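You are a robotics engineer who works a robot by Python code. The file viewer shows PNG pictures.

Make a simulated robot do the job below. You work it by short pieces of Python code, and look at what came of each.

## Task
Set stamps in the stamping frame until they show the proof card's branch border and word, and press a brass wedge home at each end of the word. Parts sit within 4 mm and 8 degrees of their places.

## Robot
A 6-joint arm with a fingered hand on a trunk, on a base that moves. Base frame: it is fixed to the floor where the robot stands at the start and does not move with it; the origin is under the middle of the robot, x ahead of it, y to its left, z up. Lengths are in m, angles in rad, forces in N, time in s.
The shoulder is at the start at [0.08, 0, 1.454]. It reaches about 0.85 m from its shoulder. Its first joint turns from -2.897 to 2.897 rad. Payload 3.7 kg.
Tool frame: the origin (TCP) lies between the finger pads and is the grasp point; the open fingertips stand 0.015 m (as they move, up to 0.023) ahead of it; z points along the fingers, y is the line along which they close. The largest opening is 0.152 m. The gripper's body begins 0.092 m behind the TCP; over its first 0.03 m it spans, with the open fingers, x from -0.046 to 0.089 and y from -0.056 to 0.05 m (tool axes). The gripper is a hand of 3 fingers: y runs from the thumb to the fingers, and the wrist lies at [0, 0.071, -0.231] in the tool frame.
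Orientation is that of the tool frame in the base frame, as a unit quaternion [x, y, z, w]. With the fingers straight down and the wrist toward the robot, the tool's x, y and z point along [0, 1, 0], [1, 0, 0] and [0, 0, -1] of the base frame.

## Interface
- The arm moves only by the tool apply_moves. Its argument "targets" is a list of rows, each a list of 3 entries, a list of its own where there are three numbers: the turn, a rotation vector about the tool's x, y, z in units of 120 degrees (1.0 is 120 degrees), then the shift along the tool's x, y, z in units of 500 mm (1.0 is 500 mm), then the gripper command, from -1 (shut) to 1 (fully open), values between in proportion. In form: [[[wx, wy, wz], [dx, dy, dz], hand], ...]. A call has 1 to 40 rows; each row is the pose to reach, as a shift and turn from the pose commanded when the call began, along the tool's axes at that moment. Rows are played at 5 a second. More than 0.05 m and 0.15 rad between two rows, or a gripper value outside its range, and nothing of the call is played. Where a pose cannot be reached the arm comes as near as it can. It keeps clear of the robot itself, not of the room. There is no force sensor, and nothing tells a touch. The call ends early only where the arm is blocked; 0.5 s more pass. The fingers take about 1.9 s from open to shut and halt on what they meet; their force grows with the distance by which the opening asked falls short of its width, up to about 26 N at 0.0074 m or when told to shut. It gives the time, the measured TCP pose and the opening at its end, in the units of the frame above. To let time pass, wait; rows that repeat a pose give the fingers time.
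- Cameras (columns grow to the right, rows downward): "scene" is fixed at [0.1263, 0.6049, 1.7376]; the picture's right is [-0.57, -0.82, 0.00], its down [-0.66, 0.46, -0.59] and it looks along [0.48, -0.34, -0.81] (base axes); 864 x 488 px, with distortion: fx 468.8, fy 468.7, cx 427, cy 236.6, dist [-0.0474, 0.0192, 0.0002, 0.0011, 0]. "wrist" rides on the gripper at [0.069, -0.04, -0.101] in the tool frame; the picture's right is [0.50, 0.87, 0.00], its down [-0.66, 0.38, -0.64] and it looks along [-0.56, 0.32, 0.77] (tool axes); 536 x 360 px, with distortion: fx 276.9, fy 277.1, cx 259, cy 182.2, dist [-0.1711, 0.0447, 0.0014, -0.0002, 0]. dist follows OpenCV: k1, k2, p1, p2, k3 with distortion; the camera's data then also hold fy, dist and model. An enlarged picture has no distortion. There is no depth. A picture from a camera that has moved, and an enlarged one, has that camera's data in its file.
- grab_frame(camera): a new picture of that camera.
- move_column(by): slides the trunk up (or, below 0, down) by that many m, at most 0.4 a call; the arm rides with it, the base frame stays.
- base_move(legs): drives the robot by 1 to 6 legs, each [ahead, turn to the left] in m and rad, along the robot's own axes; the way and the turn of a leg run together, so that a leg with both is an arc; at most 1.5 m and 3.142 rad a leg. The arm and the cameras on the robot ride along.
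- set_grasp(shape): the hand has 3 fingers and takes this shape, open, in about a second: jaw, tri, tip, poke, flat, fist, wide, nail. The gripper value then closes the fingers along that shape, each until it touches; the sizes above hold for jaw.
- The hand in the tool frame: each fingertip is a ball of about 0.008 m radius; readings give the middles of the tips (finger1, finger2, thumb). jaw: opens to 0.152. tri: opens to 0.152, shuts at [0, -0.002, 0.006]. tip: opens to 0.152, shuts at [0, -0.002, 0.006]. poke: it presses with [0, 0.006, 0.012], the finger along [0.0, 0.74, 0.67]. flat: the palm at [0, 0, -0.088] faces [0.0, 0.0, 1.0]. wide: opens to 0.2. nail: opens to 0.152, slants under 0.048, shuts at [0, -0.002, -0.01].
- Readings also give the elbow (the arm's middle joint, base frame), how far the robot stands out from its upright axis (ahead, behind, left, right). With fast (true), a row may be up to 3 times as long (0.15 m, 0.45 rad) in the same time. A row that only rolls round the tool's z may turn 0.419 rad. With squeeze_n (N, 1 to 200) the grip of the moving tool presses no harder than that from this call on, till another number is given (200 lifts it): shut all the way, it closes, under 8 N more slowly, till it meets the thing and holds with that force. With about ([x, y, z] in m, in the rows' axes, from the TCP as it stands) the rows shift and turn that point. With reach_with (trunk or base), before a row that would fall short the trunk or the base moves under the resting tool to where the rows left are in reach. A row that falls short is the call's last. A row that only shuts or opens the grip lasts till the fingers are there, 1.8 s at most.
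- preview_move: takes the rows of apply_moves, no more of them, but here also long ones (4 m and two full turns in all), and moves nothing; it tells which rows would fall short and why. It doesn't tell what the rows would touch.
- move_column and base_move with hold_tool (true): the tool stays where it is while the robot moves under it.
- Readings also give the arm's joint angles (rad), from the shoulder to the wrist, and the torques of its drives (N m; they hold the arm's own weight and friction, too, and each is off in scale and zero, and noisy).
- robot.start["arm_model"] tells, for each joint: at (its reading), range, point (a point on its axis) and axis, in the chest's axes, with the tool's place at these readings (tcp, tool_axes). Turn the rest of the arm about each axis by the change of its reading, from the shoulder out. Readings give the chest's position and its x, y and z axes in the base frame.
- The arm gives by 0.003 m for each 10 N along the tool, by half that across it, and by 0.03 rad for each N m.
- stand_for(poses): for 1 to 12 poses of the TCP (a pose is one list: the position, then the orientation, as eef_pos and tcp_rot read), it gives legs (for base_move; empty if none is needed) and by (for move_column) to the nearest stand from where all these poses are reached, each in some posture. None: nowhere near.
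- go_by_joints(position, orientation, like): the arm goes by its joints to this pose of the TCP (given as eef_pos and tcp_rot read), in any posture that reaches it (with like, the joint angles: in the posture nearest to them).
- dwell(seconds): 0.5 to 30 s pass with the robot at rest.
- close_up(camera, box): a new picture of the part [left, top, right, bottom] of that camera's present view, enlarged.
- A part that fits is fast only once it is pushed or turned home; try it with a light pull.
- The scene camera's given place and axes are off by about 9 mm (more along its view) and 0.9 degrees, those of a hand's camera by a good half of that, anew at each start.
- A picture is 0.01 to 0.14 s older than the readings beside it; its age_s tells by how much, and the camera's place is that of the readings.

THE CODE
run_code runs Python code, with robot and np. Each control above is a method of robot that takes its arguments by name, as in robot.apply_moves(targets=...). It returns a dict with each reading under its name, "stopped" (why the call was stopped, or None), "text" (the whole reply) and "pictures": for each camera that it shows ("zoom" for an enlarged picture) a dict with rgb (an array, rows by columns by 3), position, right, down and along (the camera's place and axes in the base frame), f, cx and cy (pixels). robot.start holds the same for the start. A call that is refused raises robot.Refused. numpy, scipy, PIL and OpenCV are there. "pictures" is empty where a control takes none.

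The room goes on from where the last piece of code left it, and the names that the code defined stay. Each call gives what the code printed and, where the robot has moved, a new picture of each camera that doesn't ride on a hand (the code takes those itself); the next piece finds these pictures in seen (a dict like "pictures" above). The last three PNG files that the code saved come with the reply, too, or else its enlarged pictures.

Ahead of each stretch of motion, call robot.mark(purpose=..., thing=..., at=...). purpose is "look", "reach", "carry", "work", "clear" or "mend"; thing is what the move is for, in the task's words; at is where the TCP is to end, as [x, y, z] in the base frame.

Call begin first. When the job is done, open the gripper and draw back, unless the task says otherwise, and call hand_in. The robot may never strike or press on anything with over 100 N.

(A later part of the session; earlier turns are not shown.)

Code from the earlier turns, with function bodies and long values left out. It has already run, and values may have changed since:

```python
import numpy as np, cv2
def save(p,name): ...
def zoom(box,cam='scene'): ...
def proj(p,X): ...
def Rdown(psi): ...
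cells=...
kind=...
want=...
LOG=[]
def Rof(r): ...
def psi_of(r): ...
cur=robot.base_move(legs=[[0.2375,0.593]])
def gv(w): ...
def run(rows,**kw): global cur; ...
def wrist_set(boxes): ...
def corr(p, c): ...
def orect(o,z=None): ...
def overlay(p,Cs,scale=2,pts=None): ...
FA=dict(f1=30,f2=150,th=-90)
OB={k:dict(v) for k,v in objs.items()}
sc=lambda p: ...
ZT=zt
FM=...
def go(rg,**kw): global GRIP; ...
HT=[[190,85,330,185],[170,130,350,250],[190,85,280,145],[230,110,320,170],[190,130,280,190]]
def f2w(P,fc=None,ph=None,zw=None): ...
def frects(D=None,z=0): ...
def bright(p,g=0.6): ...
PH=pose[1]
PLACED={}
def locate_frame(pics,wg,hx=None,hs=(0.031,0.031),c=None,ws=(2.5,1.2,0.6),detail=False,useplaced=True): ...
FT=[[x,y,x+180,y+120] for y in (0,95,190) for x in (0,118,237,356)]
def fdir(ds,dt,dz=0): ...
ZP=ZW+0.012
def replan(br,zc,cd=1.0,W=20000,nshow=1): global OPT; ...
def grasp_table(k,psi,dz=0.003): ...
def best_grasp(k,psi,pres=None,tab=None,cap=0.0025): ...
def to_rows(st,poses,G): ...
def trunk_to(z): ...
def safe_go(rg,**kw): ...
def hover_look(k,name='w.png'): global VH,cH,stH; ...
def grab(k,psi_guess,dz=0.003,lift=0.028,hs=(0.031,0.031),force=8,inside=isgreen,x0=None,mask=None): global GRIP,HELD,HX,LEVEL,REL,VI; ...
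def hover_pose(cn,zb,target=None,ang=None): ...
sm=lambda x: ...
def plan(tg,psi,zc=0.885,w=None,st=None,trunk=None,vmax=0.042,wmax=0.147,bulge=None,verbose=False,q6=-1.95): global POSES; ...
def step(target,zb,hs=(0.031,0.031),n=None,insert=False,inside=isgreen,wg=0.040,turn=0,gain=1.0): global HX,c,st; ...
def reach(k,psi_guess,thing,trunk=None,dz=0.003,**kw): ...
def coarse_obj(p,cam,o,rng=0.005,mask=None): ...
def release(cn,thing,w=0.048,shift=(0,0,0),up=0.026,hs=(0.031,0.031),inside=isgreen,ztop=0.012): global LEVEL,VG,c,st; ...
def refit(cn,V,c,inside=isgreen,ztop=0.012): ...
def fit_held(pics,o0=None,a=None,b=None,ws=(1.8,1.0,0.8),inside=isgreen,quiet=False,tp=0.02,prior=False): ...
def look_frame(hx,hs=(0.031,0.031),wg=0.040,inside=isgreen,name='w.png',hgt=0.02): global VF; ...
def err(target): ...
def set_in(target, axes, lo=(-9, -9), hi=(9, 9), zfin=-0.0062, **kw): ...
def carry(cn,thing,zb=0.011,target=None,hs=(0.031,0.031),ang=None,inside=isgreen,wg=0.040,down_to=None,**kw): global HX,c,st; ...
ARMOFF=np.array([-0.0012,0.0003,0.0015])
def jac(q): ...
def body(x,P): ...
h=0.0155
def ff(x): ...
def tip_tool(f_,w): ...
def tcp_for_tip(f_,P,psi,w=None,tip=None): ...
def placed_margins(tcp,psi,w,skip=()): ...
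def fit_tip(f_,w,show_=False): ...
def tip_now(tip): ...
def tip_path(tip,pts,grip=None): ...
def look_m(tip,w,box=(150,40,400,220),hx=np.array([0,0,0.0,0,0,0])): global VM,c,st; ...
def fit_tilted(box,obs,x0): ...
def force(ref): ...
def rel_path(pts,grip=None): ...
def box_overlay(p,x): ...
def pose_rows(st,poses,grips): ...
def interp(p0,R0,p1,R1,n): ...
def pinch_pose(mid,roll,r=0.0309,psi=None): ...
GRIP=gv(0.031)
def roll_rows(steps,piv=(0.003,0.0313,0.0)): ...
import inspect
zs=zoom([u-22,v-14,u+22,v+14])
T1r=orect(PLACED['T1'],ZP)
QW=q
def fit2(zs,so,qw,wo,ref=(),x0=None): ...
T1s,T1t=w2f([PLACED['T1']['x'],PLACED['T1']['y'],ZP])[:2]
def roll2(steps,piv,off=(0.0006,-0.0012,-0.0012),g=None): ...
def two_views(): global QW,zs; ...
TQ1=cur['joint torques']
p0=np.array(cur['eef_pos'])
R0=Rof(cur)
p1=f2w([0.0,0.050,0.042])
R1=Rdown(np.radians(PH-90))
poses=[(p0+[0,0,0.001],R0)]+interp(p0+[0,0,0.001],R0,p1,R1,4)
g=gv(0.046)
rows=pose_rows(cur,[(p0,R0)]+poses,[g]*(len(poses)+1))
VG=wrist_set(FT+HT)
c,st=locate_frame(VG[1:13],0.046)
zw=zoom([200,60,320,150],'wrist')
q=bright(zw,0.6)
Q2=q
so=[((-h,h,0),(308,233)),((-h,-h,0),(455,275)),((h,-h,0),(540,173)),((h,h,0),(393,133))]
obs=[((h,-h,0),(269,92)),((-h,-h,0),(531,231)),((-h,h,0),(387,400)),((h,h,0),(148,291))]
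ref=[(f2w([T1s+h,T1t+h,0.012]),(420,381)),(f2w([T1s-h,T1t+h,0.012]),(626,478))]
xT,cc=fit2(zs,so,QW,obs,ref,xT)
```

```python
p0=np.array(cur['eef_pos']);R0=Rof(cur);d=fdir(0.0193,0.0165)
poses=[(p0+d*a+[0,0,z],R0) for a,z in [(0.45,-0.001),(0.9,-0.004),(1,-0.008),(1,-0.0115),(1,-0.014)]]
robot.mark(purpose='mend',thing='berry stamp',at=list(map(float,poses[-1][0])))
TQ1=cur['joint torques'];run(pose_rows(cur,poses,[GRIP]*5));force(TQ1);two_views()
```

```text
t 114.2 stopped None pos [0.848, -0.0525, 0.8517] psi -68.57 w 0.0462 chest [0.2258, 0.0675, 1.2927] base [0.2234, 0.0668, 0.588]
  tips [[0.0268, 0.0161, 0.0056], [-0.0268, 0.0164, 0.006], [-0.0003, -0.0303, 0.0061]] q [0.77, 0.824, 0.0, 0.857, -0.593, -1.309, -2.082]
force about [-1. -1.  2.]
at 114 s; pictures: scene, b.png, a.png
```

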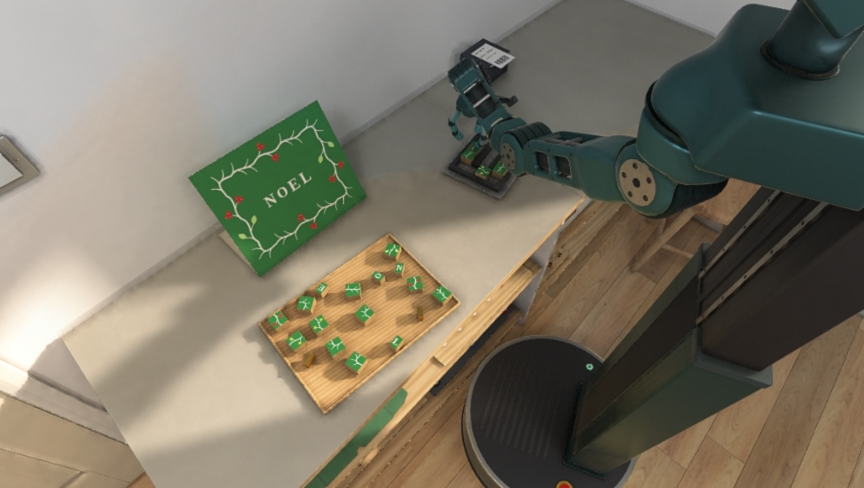

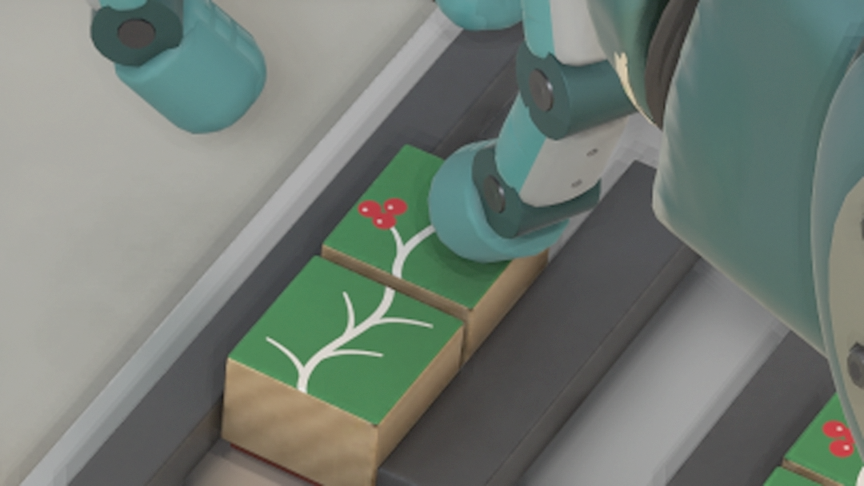

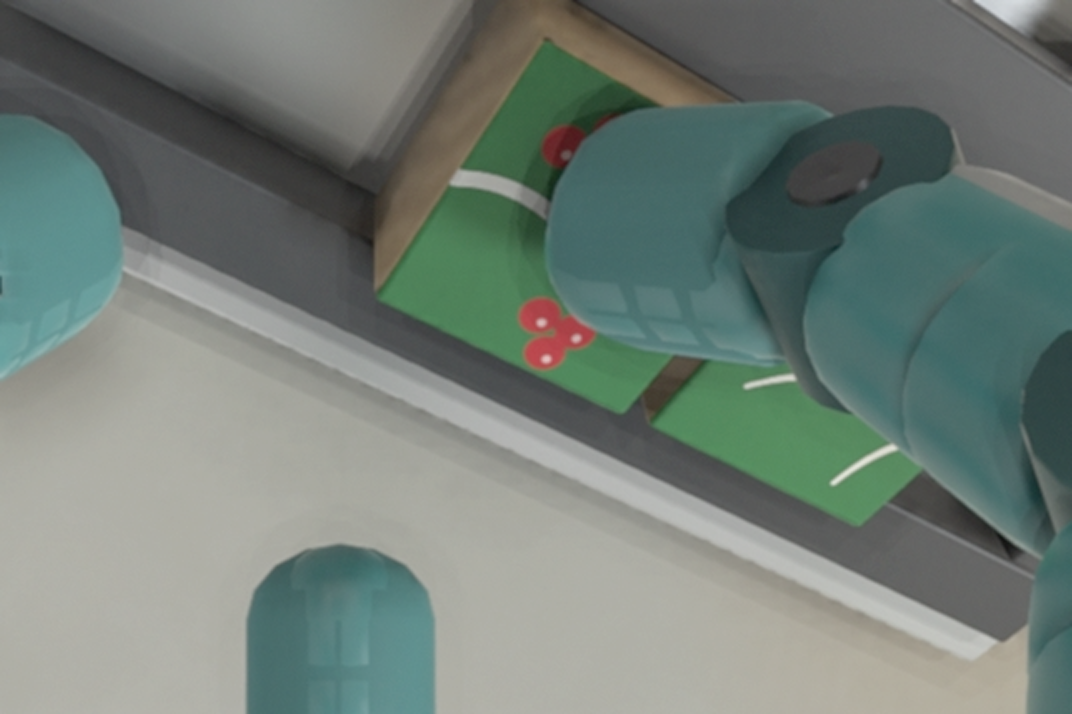

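```python
X=f2w([0.0014,0.0478,0.012]);PLACED['T2']=dict(x=X[0],y=X[1],ang=PH,a=0.031,b=0.031,z=ZP)
VG=wrist_set(FT+HT);c,st=locate_frame(VG[1:13],0.046);refit('T2',VG,c)
print(cells,want,kind,FM,FA,ARMOFF)
for k,o in OB.items(): print(k,{a:round(float(b),4) for a,b in o.items() if np.isscalar(b)})
```

```text
edges oT:59(-0.1) oR:17(0.1) iTf:30(-0.0) iRf:1(-1.5) iLf:2(0.4) jL:8(2.9) sBf:25(-0.0) sLf:7(-0.4)
seen tool [ 0.8496 -0.0527  0.8476] psi -68.50 z axis [-0.0132 -0.0064 -0.9999] | minus reading [ 1.55 -0.24 -4.12] sd [2.71 2.61 1.01 0.47 0.38 0.14]
fit 0.8237 -0.0449 z 0.8333 ang 22.03 edges [65 75 17 15] med mm 0.039
T2 placed at mm [ 2.17 48.07] turn 0.3 free fit [ 1.63 48.89 10.36]
{'BL': (-2, -1.5), 'B1': (-1, -1.5), 'B2': (0, -1.5), 'B3': (1, -1.5), 'BR': (2, -1.5), 'L1': (-2, -0.5), 'L2': (-2, 0.5), 'R1': (2, -0.5), 'R2': (2, 0.5), 'TL': (-2, 1.5), 'T1': (-1, 1.5), 'T2': (0, 1.5), 'T3': (1, 1.5), 'TR': (2, 1.5), 'mid': (0, 0), 'N': (-0.8, 0), 'O': (-0.27, 0), 'E': (0.27, 0), 'L': (0.8, 0)} {'TL': ('corner', 0), 'TR': ('corner', -90), 'BR': ('corner', 180), 'BL': ('corner', 90), 'T1': ('twig', -90), 'T3': ('twig', -90), 'T2': ('berry', -90), 'B1': ('twig', 90), 'B3': ('twig', 90), 'B2': ('berry', 90), 'L1': ('leaf', 0), 'L2': ('berry', 0), 'R2': ('leaf', 180), 'R1': ('berry', 180), 'N': ('N', 0), 'O': ('O', 0), 'E': ('E', 0), 'L': ('L', 0)} {0: ('berry', np.float64(157.21863675525393)), 1: ('leaf', np.float64(127.11191501979724)), 2: ('E', np.float64(114.56839426850085)), 3: ('corner', np.float64(226.25566294626307)), 4: ('berry', np.float64(188.7414282834893)), 5: ('twig', np.float64(242.67287493119653)), 6: ('O', np.float64(18.852864033495564)), 7: ('N', np.float64(-45.313701642538035)), 10: ('berry', np.float64(-70.71291210845207)), 11: ('corner', np.float64(13.998131803729992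)), 12: ('berry', np.float64(-24.831944421943707)), 13: ('corner', np.float64(90.03297881306719)), 14: ('leaf', np.float64(43.48640921082289)), 15: ('twig', np.float64(12.231080559503601)), 16: ('twig', np.float64(0.682092302857319)), 17: ('twig', np.float64(10.44188179555531)), 18: ('corner', np.float64(21.650023310344757)), 19: ('L', np.float64(-71.43192770359299))} {'f1': (0.0089, 0.0023, 0.0115, 0.014, -0.0153), 'f2': (0.0089, 0.0023, 0.0115, 0.014, -0.0153), 'th': (0.0102, 0.003, 0.011, 0.008, -0.02)} {'f1': 30, 'f2': 150, 'th': -90} [-0.0012  0.0003  0.0015]
1 {'x': 0.6709, 'y': 0.3202, 'ang': 37.2875, 'a': 0.0311, 'b': 0.0311}
2 {'x': 0.6749, 'y': 0.5014, 'ang': 24.5624, 'a': 0.0163, 'b': 0.0255}
3 {'x': 0.6622, 'y': 0.547, 'ang': 46.3156, 'a': 0.0311, 'b': 0.0311}
4 {'x': 0.6604, 'y': 0.6137, 'ang': 8.7487, 'a': 0.0311, 'b': 0.0311}
5 {'x': 0.6324, 'y': 0.4471, 'ang': 62.2985, 'a': 0.0311, 'b': 0.0311}
6 {'x': 0.6303, 'y': 0.3843, 'ang': 19.4092, 'a': 0.0255, 'b': 0.0163}
7 {'x': 0.6204, 'y': 0.3337, 'ang': 44.5301, 'a': 0.0163, 'b': 0.0255}
8 {'x': 0.6023, 'y': 0.5464, 'ang': 3.5748, 'a': 0.0311, 'b': 0.0311}
9 {'x': 0.5964, 'y': 0.6021, 'ang': 7.1575, 'a': 0.0311, 'b': 0.0311}
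11 {'x': 0.5688, 'y': 0.4557, 'ang': 13.9981, 'a': 0.0311, 'b': 0.0311}
12 {'x': 0.5675, 'y': 0.3267, 'ang': 65.058, 'a': 0.0311, 'b': 0.0311}
13 {'x': 0.5396, 'y': 0.5419, 'ang': 0.0573, 'a': 0.0311, 'b': 0.0311}
15 {'x': 0.512, 'y': 0.2943, 'ang': 12.4368, 'a': 0.0311, 'b': 0.0311}
18 {'x': 0.488, 'y': 0.5238, 'ang': 21.6567, 'a': 0.0311, 'b': 0.0311}
19 {'x': 0.476, 'y': 0.4355, 'ang': 18.5767, 'a': 0.0163, 'b': 0.0255}
20 {'x': 0.5459, 'y': 0.5979, 'ang': -61.6696, 'a': 0.0257, 'b': 0.0083}
21 {'x': 0.5048, 'y': 0.3572, 'ang': -19.8029, 'a': 0.0251, 'b': 0.0088}
at 114 s; pictures: 925_zoom.png, 926_zoom.png, 927_zoom.png
```

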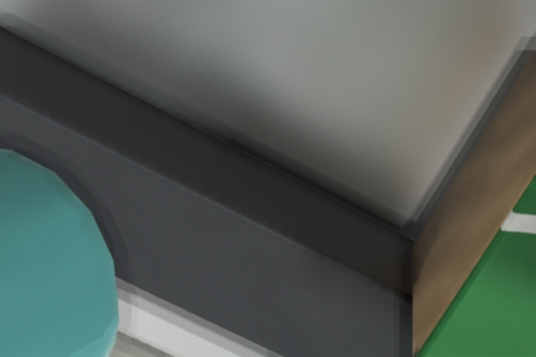

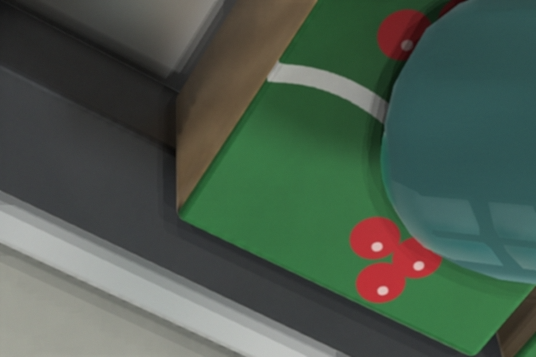

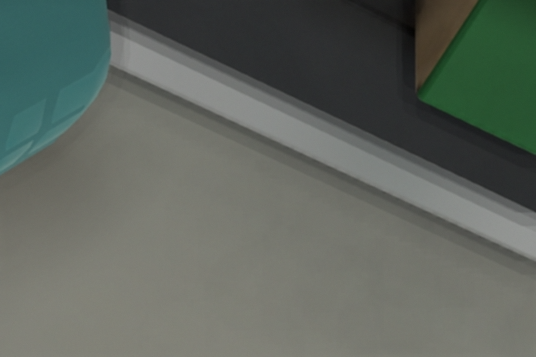

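```python
X=f2w([0.0016,0.0479,0.012]);PLACED['T2'].update(x=X[0],y=X[1],ang=PH,z=ZP)
for r in LOG:
    print(r['clock'],r['eef_pos'],'psi %.0f'%psi_of(r),r['grip_width'],np.round(np.array(r['fingertips'])*1e3,1).tolist())
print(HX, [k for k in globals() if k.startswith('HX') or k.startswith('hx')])
save(robot.grab_frame(camera='scene')['pictures']['scene']['rgb'],'c.png')
save(bright(zoom([250,225,470,415]),0.9),'b.png')
```

```text
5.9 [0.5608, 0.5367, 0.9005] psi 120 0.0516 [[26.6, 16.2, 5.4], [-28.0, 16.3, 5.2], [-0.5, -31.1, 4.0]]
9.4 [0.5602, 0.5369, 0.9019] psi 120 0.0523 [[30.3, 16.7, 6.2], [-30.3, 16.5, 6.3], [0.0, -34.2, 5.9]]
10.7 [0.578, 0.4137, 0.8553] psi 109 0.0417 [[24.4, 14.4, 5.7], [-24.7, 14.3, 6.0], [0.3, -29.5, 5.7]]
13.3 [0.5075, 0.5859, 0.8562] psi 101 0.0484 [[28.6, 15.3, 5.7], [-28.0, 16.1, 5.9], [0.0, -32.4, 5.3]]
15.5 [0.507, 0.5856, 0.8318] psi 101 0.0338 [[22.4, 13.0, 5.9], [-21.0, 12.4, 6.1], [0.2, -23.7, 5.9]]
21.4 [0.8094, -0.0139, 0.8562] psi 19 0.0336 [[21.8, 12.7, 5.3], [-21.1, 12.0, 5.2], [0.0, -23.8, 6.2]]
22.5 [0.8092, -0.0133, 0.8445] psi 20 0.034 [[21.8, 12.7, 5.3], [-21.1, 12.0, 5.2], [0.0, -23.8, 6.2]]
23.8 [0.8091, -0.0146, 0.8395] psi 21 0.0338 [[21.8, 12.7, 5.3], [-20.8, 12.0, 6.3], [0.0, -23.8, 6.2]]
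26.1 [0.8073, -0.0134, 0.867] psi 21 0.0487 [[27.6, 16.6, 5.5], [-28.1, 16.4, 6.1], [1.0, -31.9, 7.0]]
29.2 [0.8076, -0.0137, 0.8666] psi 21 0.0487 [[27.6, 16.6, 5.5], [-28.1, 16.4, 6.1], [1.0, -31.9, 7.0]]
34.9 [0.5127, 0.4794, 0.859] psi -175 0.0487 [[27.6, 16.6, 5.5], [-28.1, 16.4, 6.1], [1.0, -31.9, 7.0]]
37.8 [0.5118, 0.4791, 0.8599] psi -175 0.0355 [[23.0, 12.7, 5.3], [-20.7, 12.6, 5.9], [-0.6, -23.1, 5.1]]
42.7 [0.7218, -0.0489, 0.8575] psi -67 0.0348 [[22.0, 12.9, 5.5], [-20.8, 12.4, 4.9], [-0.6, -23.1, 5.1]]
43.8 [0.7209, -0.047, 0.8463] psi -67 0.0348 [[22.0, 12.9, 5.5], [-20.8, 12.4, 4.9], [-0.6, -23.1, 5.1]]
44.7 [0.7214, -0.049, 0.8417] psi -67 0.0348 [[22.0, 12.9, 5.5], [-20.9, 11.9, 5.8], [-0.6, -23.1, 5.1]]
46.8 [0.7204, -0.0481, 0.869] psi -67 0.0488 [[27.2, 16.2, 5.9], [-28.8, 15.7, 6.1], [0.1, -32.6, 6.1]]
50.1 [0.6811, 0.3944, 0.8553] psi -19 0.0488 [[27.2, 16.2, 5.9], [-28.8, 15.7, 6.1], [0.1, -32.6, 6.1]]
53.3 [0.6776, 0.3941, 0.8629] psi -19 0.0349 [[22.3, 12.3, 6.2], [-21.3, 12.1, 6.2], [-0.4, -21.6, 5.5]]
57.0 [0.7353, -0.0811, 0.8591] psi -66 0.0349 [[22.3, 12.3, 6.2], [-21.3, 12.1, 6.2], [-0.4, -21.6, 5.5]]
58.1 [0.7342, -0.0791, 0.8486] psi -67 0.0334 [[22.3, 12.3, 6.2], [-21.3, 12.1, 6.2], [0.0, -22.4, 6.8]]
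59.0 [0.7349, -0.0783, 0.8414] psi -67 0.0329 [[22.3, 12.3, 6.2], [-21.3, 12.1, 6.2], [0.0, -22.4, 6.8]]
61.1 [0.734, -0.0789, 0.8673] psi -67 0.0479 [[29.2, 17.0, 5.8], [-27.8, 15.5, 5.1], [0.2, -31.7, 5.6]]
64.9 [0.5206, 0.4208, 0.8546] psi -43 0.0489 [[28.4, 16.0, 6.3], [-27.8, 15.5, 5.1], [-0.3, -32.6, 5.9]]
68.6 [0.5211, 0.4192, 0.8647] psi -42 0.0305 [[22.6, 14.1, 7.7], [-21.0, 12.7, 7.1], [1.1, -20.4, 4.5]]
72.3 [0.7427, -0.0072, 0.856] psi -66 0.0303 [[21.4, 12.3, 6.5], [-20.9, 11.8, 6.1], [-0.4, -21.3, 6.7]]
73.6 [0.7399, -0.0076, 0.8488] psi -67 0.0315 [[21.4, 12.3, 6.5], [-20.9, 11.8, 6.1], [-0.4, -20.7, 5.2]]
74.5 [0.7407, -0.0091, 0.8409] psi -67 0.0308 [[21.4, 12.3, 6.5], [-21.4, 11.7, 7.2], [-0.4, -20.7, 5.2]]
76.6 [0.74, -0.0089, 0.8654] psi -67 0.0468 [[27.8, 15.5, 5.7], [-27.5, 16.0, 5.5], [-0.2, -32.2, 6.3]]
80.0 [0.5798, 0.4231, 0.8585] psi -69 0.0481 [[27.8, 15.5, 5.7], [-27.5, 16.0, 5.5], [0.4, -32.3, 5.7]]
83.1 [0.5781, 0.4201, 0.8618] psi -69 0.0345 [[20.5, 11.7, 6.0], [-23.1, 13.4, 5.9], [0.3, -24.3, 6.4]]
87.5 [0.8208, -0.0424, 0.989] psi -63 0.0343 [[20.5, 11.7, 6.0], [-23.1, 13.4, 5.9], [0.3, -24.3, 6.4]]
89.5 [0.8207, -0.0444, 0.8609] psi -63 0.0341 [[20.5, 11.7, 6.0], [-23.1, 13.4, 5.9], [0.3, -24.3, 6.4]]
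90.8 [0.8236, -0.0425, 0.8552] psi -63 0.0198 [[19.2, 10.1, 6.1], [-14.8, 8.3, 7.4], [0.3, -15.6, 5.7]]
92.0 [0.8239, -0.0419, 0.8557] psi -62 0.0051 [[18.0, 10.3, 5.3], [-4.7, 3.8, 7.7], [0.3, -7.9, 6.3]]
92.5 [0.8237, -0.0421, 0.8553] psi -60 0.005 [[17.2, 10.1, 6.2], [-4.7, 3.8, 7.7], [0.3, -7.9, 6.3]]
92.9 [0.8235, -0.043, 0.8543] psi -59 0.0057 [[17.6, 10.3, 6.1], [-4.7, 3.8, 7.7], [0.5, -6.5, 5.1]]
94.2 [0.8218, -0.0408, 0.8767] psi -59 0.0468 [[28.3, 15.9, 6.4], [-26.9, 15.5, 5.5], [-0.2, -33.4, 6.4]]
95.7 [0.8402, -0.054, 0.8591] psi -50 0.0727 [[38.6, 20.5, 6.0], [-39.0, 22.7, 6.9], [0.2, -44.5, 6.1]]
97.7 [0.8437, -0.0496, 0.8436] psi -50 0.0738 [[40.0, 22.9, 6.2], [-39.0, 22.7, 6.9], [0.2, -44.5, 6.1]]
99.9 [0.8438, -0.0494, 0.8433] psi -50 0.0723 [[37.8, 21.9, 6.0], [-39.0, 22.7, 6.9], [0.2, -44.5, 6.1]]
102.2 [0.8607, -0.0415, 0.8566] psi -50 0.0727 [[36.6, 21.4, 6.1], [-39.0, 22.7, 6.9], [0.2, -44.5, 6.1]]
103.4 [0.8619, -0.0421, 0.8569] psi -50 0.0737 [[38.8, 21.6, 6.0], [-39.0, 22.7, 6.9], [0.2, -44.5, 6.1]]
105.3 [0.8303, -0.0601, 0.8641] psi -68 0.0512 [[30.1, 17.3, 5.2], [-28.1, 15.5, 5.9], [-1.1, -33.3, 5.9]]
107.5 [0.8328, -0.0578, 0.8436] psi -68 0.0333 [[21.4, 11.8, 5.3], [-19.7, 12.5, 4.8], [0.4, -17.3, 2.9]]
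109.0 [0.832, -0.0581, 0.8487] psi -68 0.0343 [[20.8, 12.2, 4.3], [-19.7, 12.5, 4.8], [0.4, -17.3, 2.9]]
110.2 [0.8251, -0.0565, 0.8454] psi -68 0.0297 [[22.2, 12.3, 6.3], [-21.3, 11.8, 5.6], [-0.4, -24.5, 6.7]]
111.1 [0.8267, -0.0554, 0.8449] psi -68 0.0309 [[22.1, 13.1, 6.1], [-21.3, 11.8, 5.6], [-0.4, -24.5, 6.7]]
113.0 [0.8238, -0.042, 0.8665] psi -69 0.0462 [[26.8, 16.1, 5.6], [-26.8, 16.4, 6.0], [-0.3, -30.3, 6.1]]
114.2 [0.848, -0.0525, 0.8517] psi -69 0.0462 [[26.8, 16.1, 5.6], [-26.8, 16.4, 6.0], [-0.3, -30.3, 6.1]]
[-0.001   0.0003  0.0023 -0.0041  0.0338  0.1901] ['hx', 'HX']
at 114 s; pictures: c.png, b.png
```

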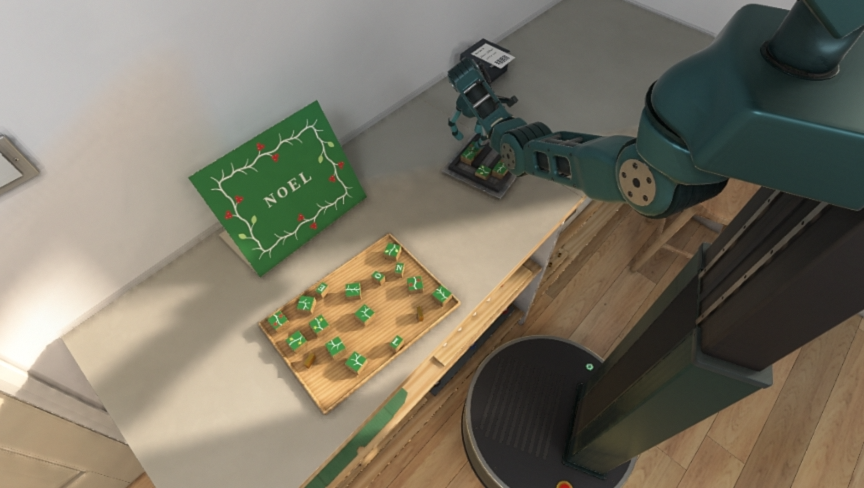

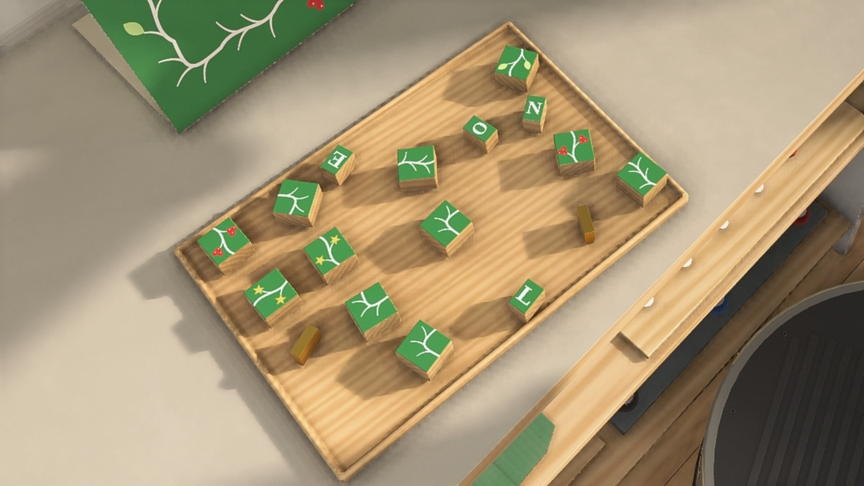

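```python
for cd in (1.0,3.0):
    for br in (0,1,-1):
        try: replan(br,1.293,cd,W=6000)
        except Exception as e: print(e)
        break
S0=sc(robot.grab_frame(camera='scene')['pictures']['scene'])
ims=[]
for k in (20,21):
    uu,vv=proj(S0,np.array([[OB[k]['x'],OB[k]['y'],ZT-0.01]]))[0];ims.append(bright(zoom([uu-20,vv-12,uu+20,vv+12]),0.8)['rgb'])
save(np.vstack(ims),'a.png')
```

```text
12.566099350665137
   ('T3', 15, 12, -90, -1, -1, False, 2.5, '1.24-1.48', '1.10-1.34')
   ('TR', 11, 13, -90, -1, -1, False, 2.5, '1.17-1.48', '1.10-1.30')
   ('L2', 12, -24, 0, -1, 1, False, 2.5, '1.28-1.48', '1.12-1.47')
   ('BL', 3, 136, 0, 1, 1, True, 0.2, '1.13-1.24', '1.18-1.48')
   ('BR', 18, 111, -90, 1, -1, False, 2.5, '1.17-1.48', '1.10-1.42')
   ('R1', 4, 8, 0, -1, 1, False, 2.5, '1.10-1.22', '1.10-1.38')
   ('TL', 13, 90, 0, 1, 1, True, 2.5, '1.11-1.47', '1.10-1.44')
   ('B3', 5, 62, -90, 1, -1, True, 2.5, '1.12-1.48', '1.11-1.45')
   ('R2', 1, -52, 0, -1, 1, True, 1.5, '1.30-1.48', '1.10-1.35')
19.21445386879465
   ('B3', 5, 62, -90, 1, -1, False, 0.8, '1.12-1.48', '1.11-1.45')
   ('T3', 15, 12, -90, -1, -1, False, 2.5, '1.24-1.48', '1.10-1.34')
   ('TR', 11, 13, -90, -1, -1, False, 2.5, '1.17-1.48', '1.10-1.30')
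   ('L2', 12, -24, 0, -1, 1, False, 2.5, '1.28-1.48', '1.12-1.47')
   ('BR', 18, 111, -90, 1, -1, False, 2.5, '1.17-1.48', '1.10-1.42')
   ('R1', 4, 8, 0, -1, 1, False, 2.5, '1.10-1.22', '1.10-1.38')
   ('TL', 13, 90, 0, 1, 1, True, 2.5, '1.11-1.47', '1.10-1.44')
   ('BL', 3, 136, 0, 1, 1, True, 0.2, '1.13-1.24', '1.18-1.48')
   ('R2', 1, -52, 0, -1, 1, True, 1.5, '1.30-1.48', '1.10-1.35')
at 114 s; pictures: a.png
```

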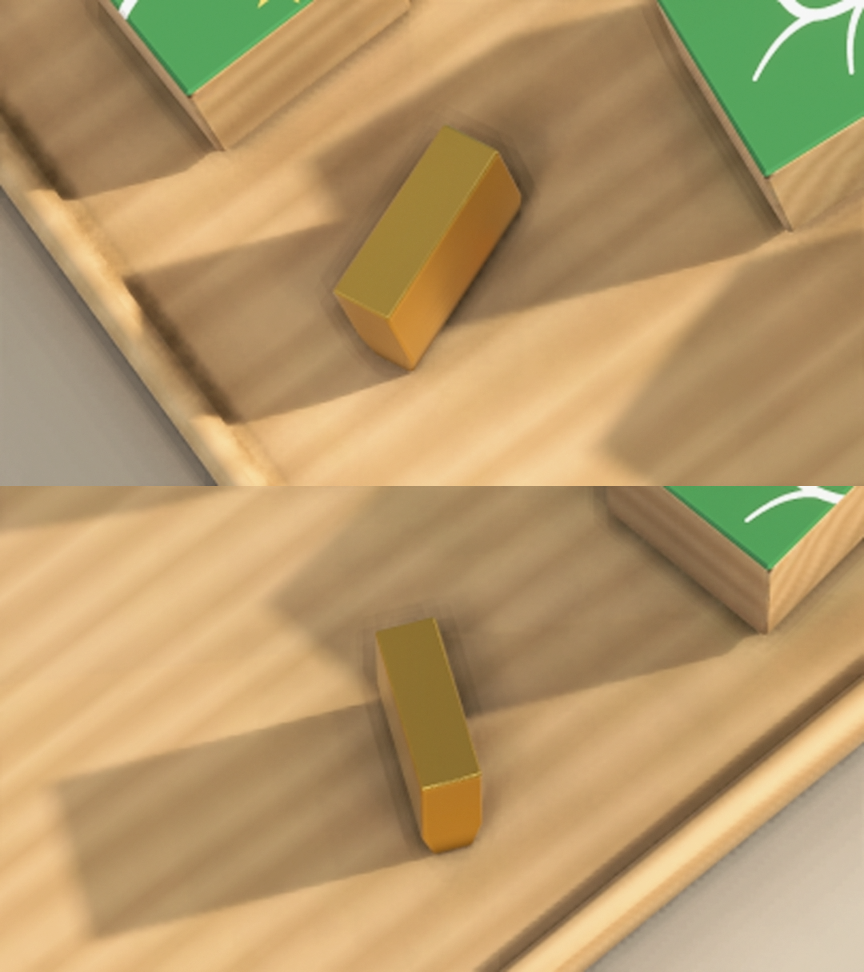

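```python
import linecache
def patch(name,*pairs):
    src=SRC.get(name) or inspect.getsource(globals()[name])
    for a,b in pairs:
        assert a in src,(name,a);src=src.replace(a,b)
    SRC[name]=src;exec(src,globals())
SRC={}
patch('plan',("2 if p0[2]<0.85 else","2 if p0[2]<0.856 else"))
patch('grasp_table',("big=(-0.004,0.048)","big=(-0.002,0.048)"),("np.arange(-0.002,0.0021,0.001)","np.arange(-0.001,0.0011,0.001)"),("np.arange(-0.003,0.0041,0.001)","np.arange(-0.001,0.0021,0.001)"),("[-4,-2,0,2,4]","[-2,0,2]"))
def pick_target(k,psi_guess,dz=0.001):
    ps=OB[k]['ang']+90*round((psi_guess-OB[k]['ang'])/90);m,gd,T,mm=best_grasp(k,ps,tab=grasp_table(k,ps,dz));print('grasp',k,'offsets',gd,'margins',mm)
    return np.array([T[0],T[1],ZT+dz]),ps+gd[3],gd[2]
for k,ps in [(15,12),(12,-24),(5,62),(11,14),(18,111),(4,8),(3,136),(1,-52),(13,90),(19,-71),(2,114),(6,19),(7,-45),(20,-62),(20,118),(21,-20),(21,160)]: pick_target(k,ps,0.001)
reach(15,12,'twig stamp',dz=0.001)
```

```text
grasp 15 offsets [ 0.    -0.003  0.049  0.   ] margins {15: 2.5}
grasp 12 offsets [0.001 0.    0.047 2.   ] margins {12: 0.6, 15: 0.6}
grasp 5 offsets [-0.001  0.     0.045 -2.   ] margins {5: -0.3, 11: -1.7}
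grasp 11 offsets [ 0.    -0.003  0.049  0.   ] margins {11: 2.5}
grasp 18 offsets [ 0.001 -0.003  0.049 -2.   ] margins {13: 0.6, 18: 1.3}
grasp 4 offsets [ 0.    -0.003  0.049  0.   ] margins {4: 2.5}
grasp 3 offsets [ 0.001  0.     0.047 -2.   ] margins {2: -0.8, 3: -0.4}
grasp 1 offsets [0.    0.    0.046 2.   ] margins {1: 0.1, 7: 0.2}
grasp 13 offsets [-0.001  0.     0.045  2.   ] margins {13: -1.3, 18: -5.4, 20: 1.4}
grasp 19 offsets [ 0.     -0.0003  0.034   0.    ] margins {19: 2.8}
grasp 2 offsets [-0.001  -0.0013  0.03   -2.    ] margins {2: 0.1, 3: -8.2}
grasp 6 offsets [0.     0.0017 0.031  2.    ] margins {6: 1.1, 7: 1.0}
grasp 7 offsets [0.001  0.0017 0.03   2.    ] margins {1: -0.0, 6: 1.5, 7: 0.4, 12: -1.0}
grasp 20 offsets [0.    0.004 0.025 0.   ] margins {20: 2.9}
grasp 20 offsets [0.001 0.006 0.023 2.   ] margins {9: 1.1, 20: 1.1}
grasp 21 offsets [0.    0.004 0.025 0.   ] margins {21: 2.7}
grasp 21 offsets [0.    0.004 0.025 0.   ] margins {21: 2.7}
grasp 15 offsets [ 0.    -0.003  0.049  0.   ] margins {15: 2.5}
turn 81 bulge 0.00 max lean 0 (end need 0) step 0.042 0.122 rows 17 maxD 0.576 qmin [-0.26 -0.11  0.88 -0.59 -1.74 -2.75] qmax [ 0.77  0.83  2.41 -0.35 -1.33 -2.1 ] maxdq 0.27
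t 117.9 stopped None pos [0.5081, 0.2916, 0.8529] psi 12.34 w 0.0488 chest [0.2254, 0.0677, 1.2927] base [0.2234, 0.0668, 0.588]
  tips [[0.0297, 0.0167, 0.0063], [-0.0273, 0.0157, 0.0068], [0.0006, -0.0331, 0.0062]] q [-0.262, -0.115, 0.0, 2.349, -0.389, -1.635, -2.66]
seen tool [0.5073 0.2934 0.8531] psi 12.47 z axis [-0.0014 -0.0037 -1.    ] | minus reading [-0.7833  1.8066  0.1977] | stamps {15: 114, 19: 95, 12: 30} med 0.12
fit 0.5120 0.2943 z 0.8319 ang 12.20 edges [30 22 21 41] med mm 0.051
  moved by mm 0.01 0.0 deg -0.2
at 118 s; pictures: scene, w.png
```

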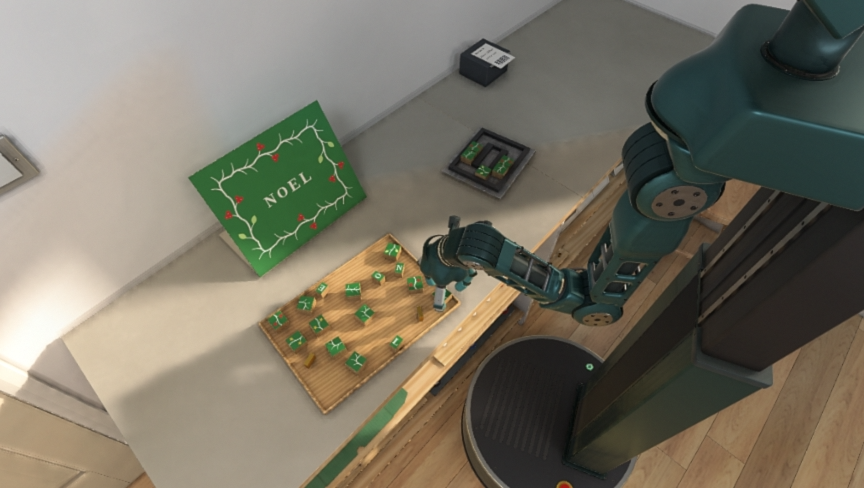

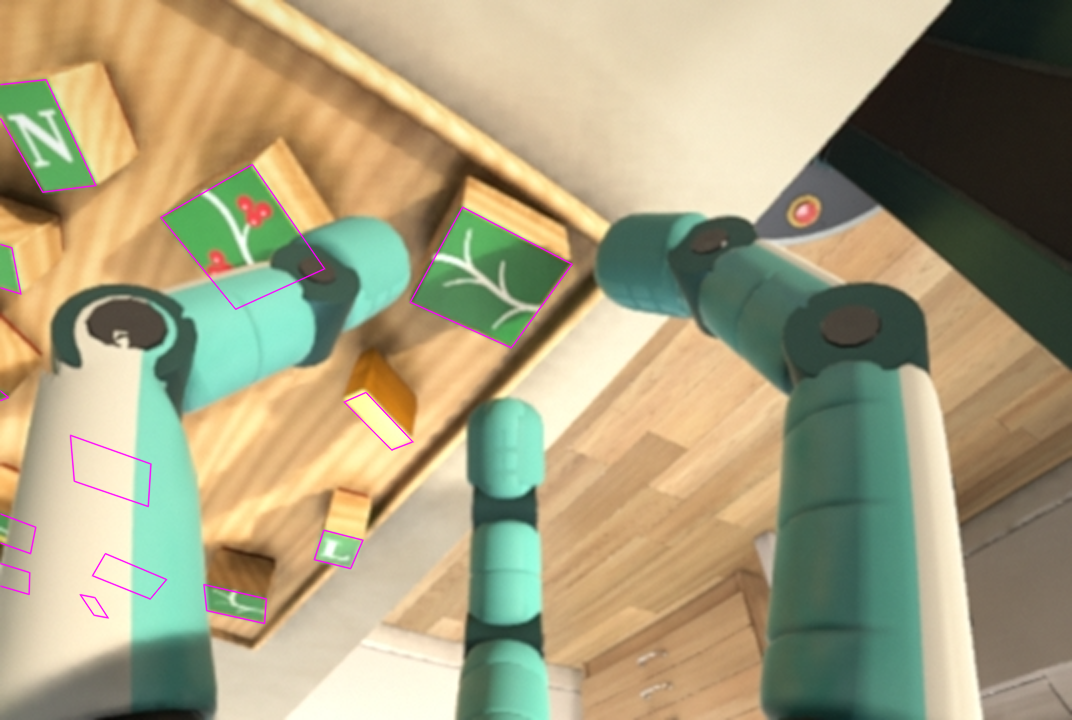

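```python
S0=sc(robot.grab_frame(camera='scene')['pictures']['scene'])
uu,vv=proj(S0,np.array([[OB[15]['x']-0.01,OB[15]['y']-0.01,ZT-0.015]]))[0];za=zoom([uu-32,vv-18,uu+32,vv+18]);save(bright(za,0.9),'a.png')
zb_=zoom([240,70,340,140],'wrist');save(cv2.resize(zb_['rgb'],None,fx=2,fy=2,interpolation=cv2.INTER_CUBIC),'b.png')
uu,vv=proj(S0,np.array([f2w([0,0,0])]))[0];zc_=zoom([uu-55,vv-38,uu+55,vv+38]);save(overlay(sc(bright(zc_,0.6)),[orect(o,ZP) for o in PLACED.values()],1),'c.png');FBOX=[uu-55,vv-38,uu+55,vv+38]
```

```text
at 118 s; pictures: a.png, b.png, c.png
```

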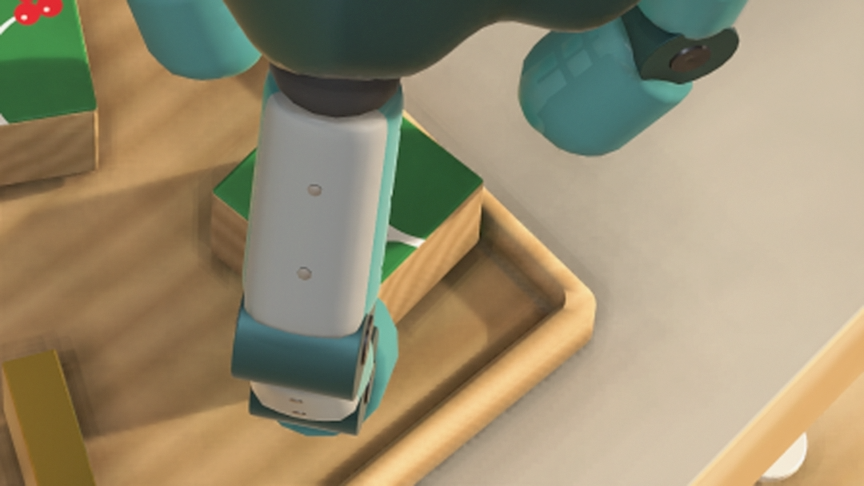

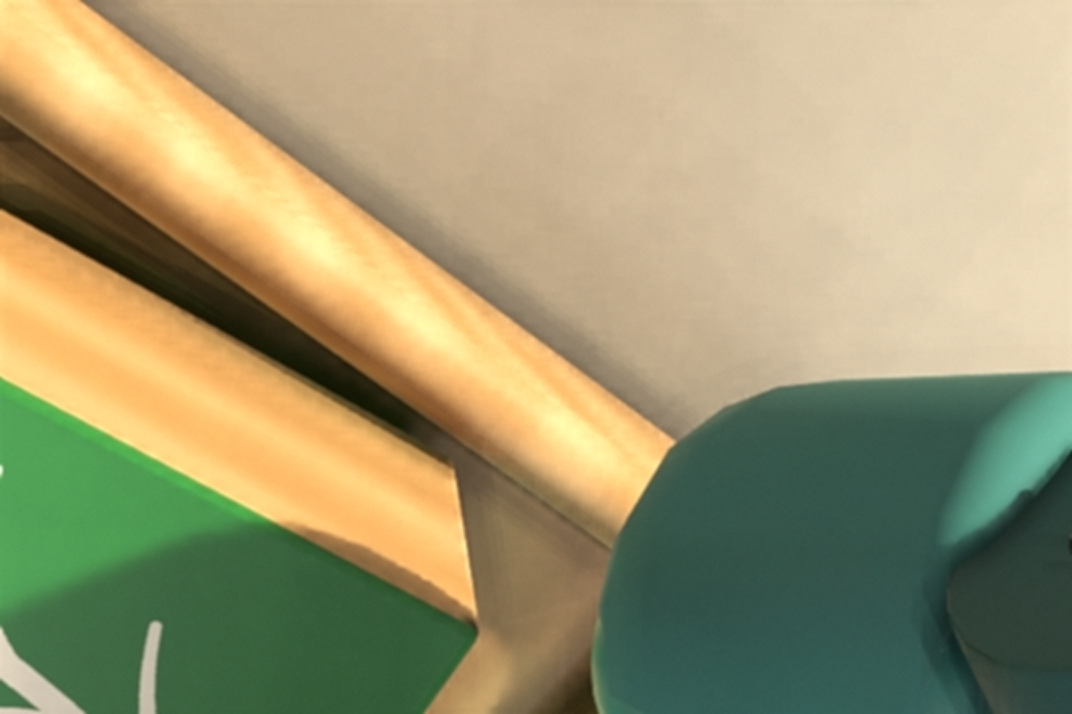

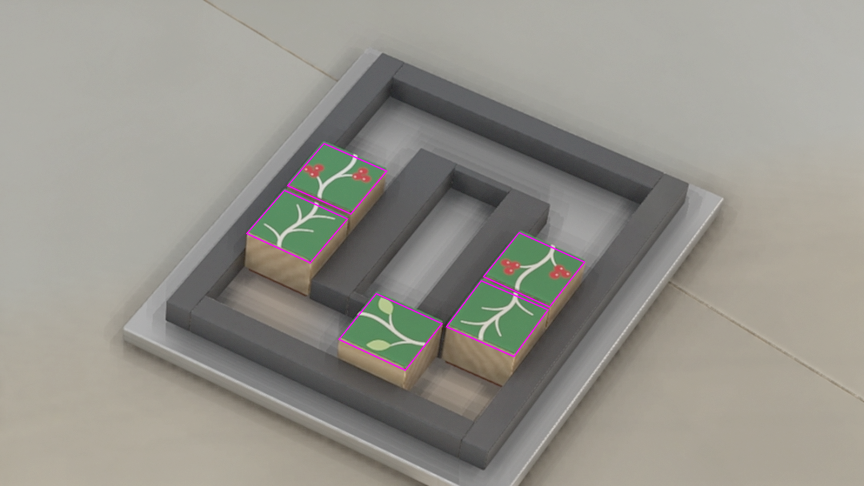

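```python
def held_ok(hx0=None,wmin=0.028,lim=(0.0015,3.0)):
    bad=cur['grip_width']<wmin or np.degrees(np.abs(HX[3:5])).max()>5
    if hx0 is not None: bad=bad or np.abs(HX[:3]-hx0[:3]).max()>lim[0] or np.degrees(np.abs(HX[3:]-hx0[3:])).max()>lim[1]
    if bad: raise RuntimeError('the part has moved in the fingers')
patch('step',("    tg,ps=align(","    hx0=HX.copy();tq=cur['joint torques'];tg,ps=align("),("c,st,HX=look_frame(HX,hs,wg=wg,inside=inside)","c,st,HX=look_frame(HX,hs,wg=wg,inside=inside);force(tq);held_ok(hx0,min(hs)-0.004)"))
grab(15,12,dz=0.001,force=10);held_ok();hx0=HX.copy()
TG=np.array([0.0346,0.0479])
carry('T3','twig stamp',zb=0.016,target=TG);held_ok(hx0)
```

```text
grasp 15 offsets [ 0.    -0.003  0.049  0.   ] margins {15: 2.5}
down mm [  1.75   0.27 -20.18] deg -0.27
t 121.3 stopped None pos [0.5101, 0.2936, 0.8602] psi 12.34 w 0.0307 chest [0.2256, 0.0677, 1.2927] base [0.2234, 0.0668, 0.588]
  tips [[0.0209, 0.0122, 0.0053], [-0.0218, 0.0117, 0.0055], [0.0003, -0.0168, 0.0033]] q [-0.258, -0.098, 0.0, 2.365, -0.389, -1.663, -2.674]
held mm [ 0.64  4.82 -1.42] tilt/yaw deg [ 4.76 -0.16 -0.32] edges [45 55 35 14] med mm 0.014
design heading minus hand heading 0.3
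turn -81 bulge 0.00 max lean 0 (end need 0) step 0.044 0.125 rows 16 maxD 0.571 qmin [-0.26 -0.09  0.94 -0.57 -1.78 -2.78] qmax [ 0.82  0.8   2.43 -0.34 -1.33 -2.16] maxdq 0.28
t 125.0 stopped None pos [0.8345, -0.0831, 0.8603] psi -68.80 w 0.0304 chest [0.2258, 0.0675, 1.2927] base [0.2233, 0.0668, 0.588]
  tips [[0.0209, 0.0122, 0.0053], [-0.0218, 0.0117, 0.0055], [-0.0001, -0.0186, 0.0045]] q [0.826, 0.799, 0.0, 0.941, -0.571, -1.335, -2.159]
held mm [ 0.41  4.31 -1.49] tilt/yaw deg [ 2.3   0.16 -0.1 ] edges [60 56 13 18] med mm 0.013
edges oT:27(0.0) oR:20(-0.0) oB:5(0.0) iBf:3(-0.4) iLf:13(0.1) jT:10(-0.1) jRf:25(0.2) sR:9(-2.8)
seen tool [ 0.8362 -0.0819  0.8565] psi -68.87 z axis [-0.0038  0.0035 -1.    ] | minus reading [ 1.72  1.18 -3.84] sd [1.38 0.84 0.68 0.16 0.22 0.11]
held top in frame mm [36.35 46.57 35.06] bottom [37.06 46.46 15.07] turn -90.38
at 125 s; pictures: scene, w.png
```

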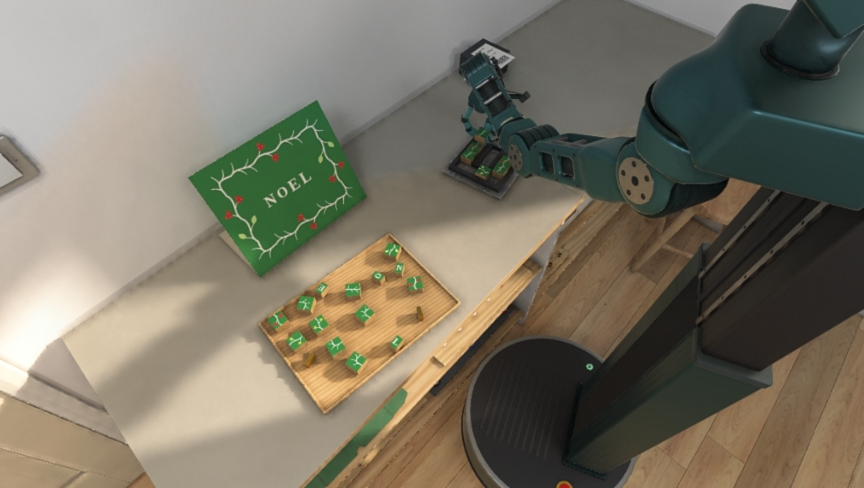

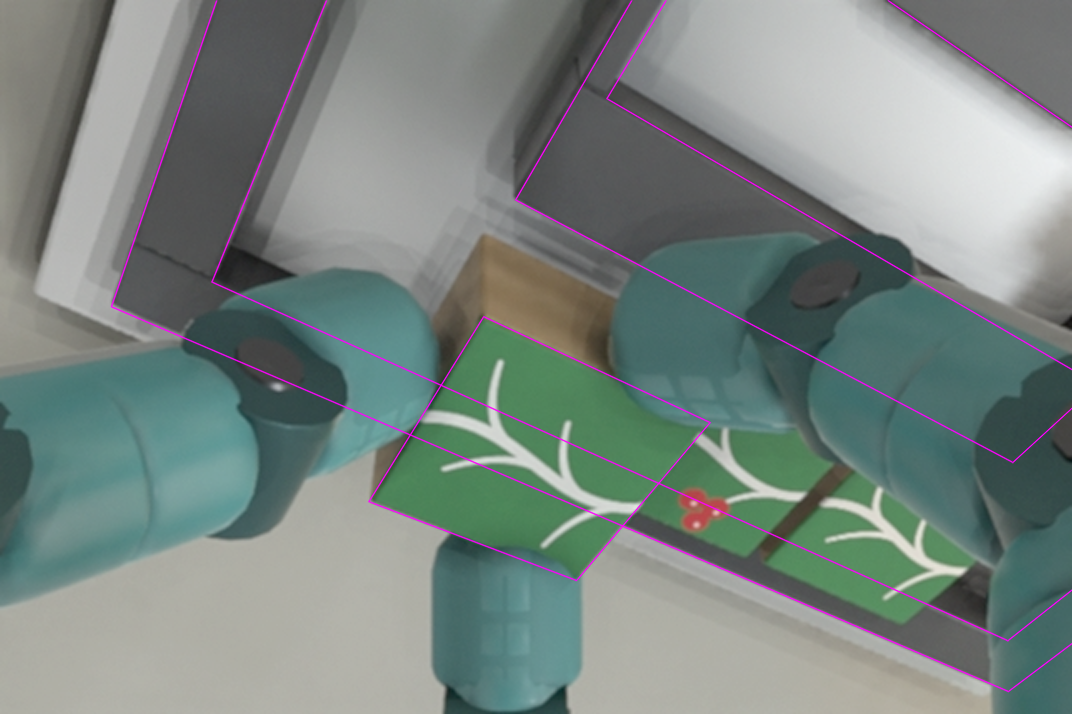

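```python
def zfin_auto(): return max(-0.0062,0.0152-HX[2]-0.020)
TG=np.array([0.0342,0.0479])
print(set_in(TG,(1,),lo=(-1.2,-9),hi=(3,9),zfin=zfin_auto()))
```

```text
held top in frame mm [36.35 46.57 35.06] bottom [37.06 46.46 15.07] turn -90.38
fine move mm [  0.34   3.06 -13.27] deg 0.38
t 126.1 stopped None pos [0.835, -0.0781, 0.8455] psi -68.44 w 0.0304 chest [0.2256, 0.0675, 1.2927] base [0.2234, 0.0668, 0.588]
  tips [[0.0209, 0.0122, 0.0053], [-0.0218, 0.0117, 0.0055], [-0.0001, -0.0186, 0.0045]] q [0.819, 0.799, 0.0, 0.89, -0.578, -1.293, -2.135]
held mm [ 0.54  4.25 -1.69] tilt/yaw deg [ 2.06  0.42 -0.17] edges [60 56 11 18] med mm 0.012
edges oT:26(-0.1) oR:25(-0.1) iLf:8(0.0) jRf:15(0.1) sR:9(-3.0)
seen tool [ 0.837  -0.0781  0.8439] psi -68.16 z axis [-0.0018  0.0035 -1.    ] | minus reading [ 1.99  0.02 -1.65] sd [2.77 0.87 1.63 0.21 0.45 0.32]
held top in frame mm [33.13 48.5  22.64] bottom [33.77 48.35  2.65] turn -89.60
force about [ 0.  0. -0.]
>> error [-0.43  0.45] z 2.7 turn 0.4
held top in frame mm [33.13 48.5  22.64] bottom [33.77 48.35  2.65] turn -89.60
fine move mm [-0.19 -0.5  -5.97] deg -0.40
t 127.0 stopped None pos [0.8345, -0.0785, 0.8402] psi -68.91 w 0.0306 chest [0.2256, 0.0675, 1.2927] base [0.2234, 0.0668, 0.588]
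  tips [[0.0209, 0.0122, 0.0053], [-0.0218, 0.0117, 0.0055], [-0.0001, -0.0186, 0.0045]] q [0.82, 0.801, 0.0, 0.866, -0.583, -1.278, -2.114]
held mm [ 0.89  4.23 -1.98] tilt/yaw deg [1.57 0.39 0.04] edges [65 57  6 18] med mm 0.014
edges oT:2(0.0) oR:25(0.0) iLf:4(0.0) jRf:15(0.3) sR:8(-3.2)
seen tool [ 0.8366 -0.0785  0.838 ] psi -68.62 z axis [-0.0013  0.0034 -1.    ] | minus reading [ 2.07 -0.04 -2.21] sd [2.99 0.98 1.58 0.23 0.46 0.34]
held top in frame mm [33.41 47.63 17.08] bottom [33.89 47.49 -2.92] turn -90.27
force about [0. 0. 0.]
>> in [-0.31 -0.41] z -2.9 turn -0.3
True
at 127 s; pictures: scene, w.png
```

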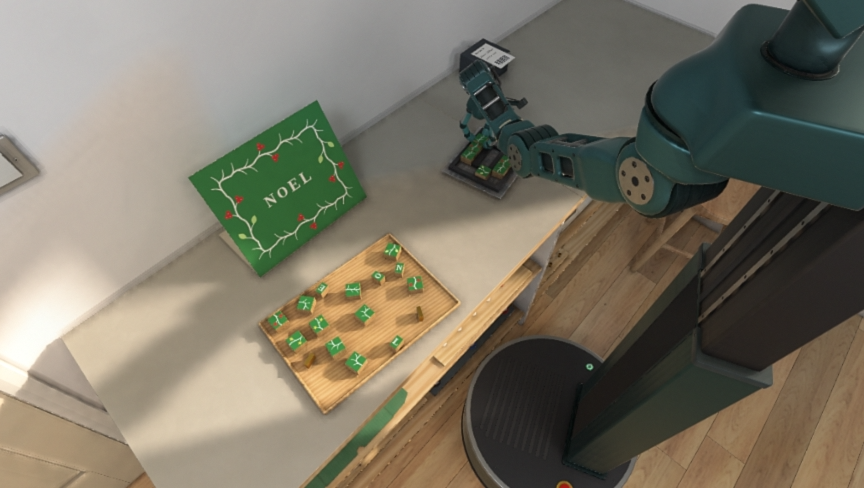

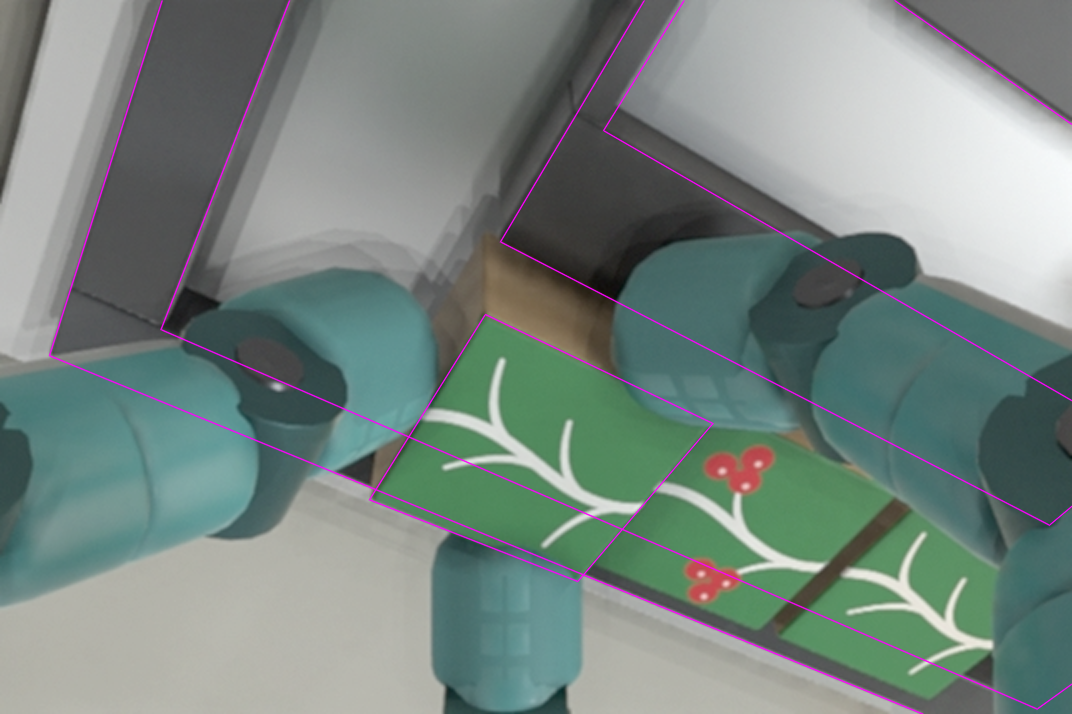

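```python
release('T3','twig stamp',w=0.047,shift=(-0.0028,0,0));refit('T2',VG,c);refit('T1',VG,c)
def seen_placed(name='c.png'):
    z=zoom(FBOX);save(overlay(sc(bright(z,0.6)),[orect(o,o['z']) for o in PLACED.values()],1),name)
```

```text
held top in frame mm [33.41 47.63 17.08] bottom [33.89 47.49 -2.92] turn -90.27
t 129.2 stopped None pos [0.8329, -0.0758, 0.865] psi -68.91 w 0.0459 chest [0.2256, 0.0675, 1.2927] base [0.2234, 0.0668, 0.588]
  tips [[0.0271, 0.0157, 0.0062], [-0.0282, 0.0158, 0.0054], [0.0002, -0.0319, 0.0053]] q [0.815, 0.791, 0.0, 0.984, -0.571, -1.37, -2.171]
edges oT:52(-0.0) oR:16(0.0) oB:8(-0.0) oL:1(1.6) iTf:1(0.2) iBf:4(-0.2) iLf:13(0.1) jRf:17(0.2) sR:10(-2.4)
seen tool [ 0.8356 -0.0756  0.8633] psi -68.72 z axis [-0.0069 -0.0012 -1.    ] | minus reading [ 2.66  0.23 -1.7 ] sd [2.49 0.86 0.67 0.19 0.44 0.17]
fit 0.8337 -0.0715 z 0.8335 ang -67.69 edges [66 74 11 77] med mm 0.022
T3 placed at mm [30.14 48.  ] turn 0.8 free fit [29.98 48.41 10.57]
fit 0.8211 -0.0427 z 0.8354 ang 21.07 edges [42 16  0  3] med mm 0.023
T2 placed at mm [-1.61 47.63] turn -0.5 free fit [-1.4  47.34 12.47]
fit 0.8096 -0.0144 z 0.8353 ang 21.10 edges [40  3  0 25] med mm 0.028
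T1 placed at mm [-32.24  47.26] turn -0.5 free fit [-31.91  47.02  12.39]
at 129 s; pictures: scene, rel.png
```

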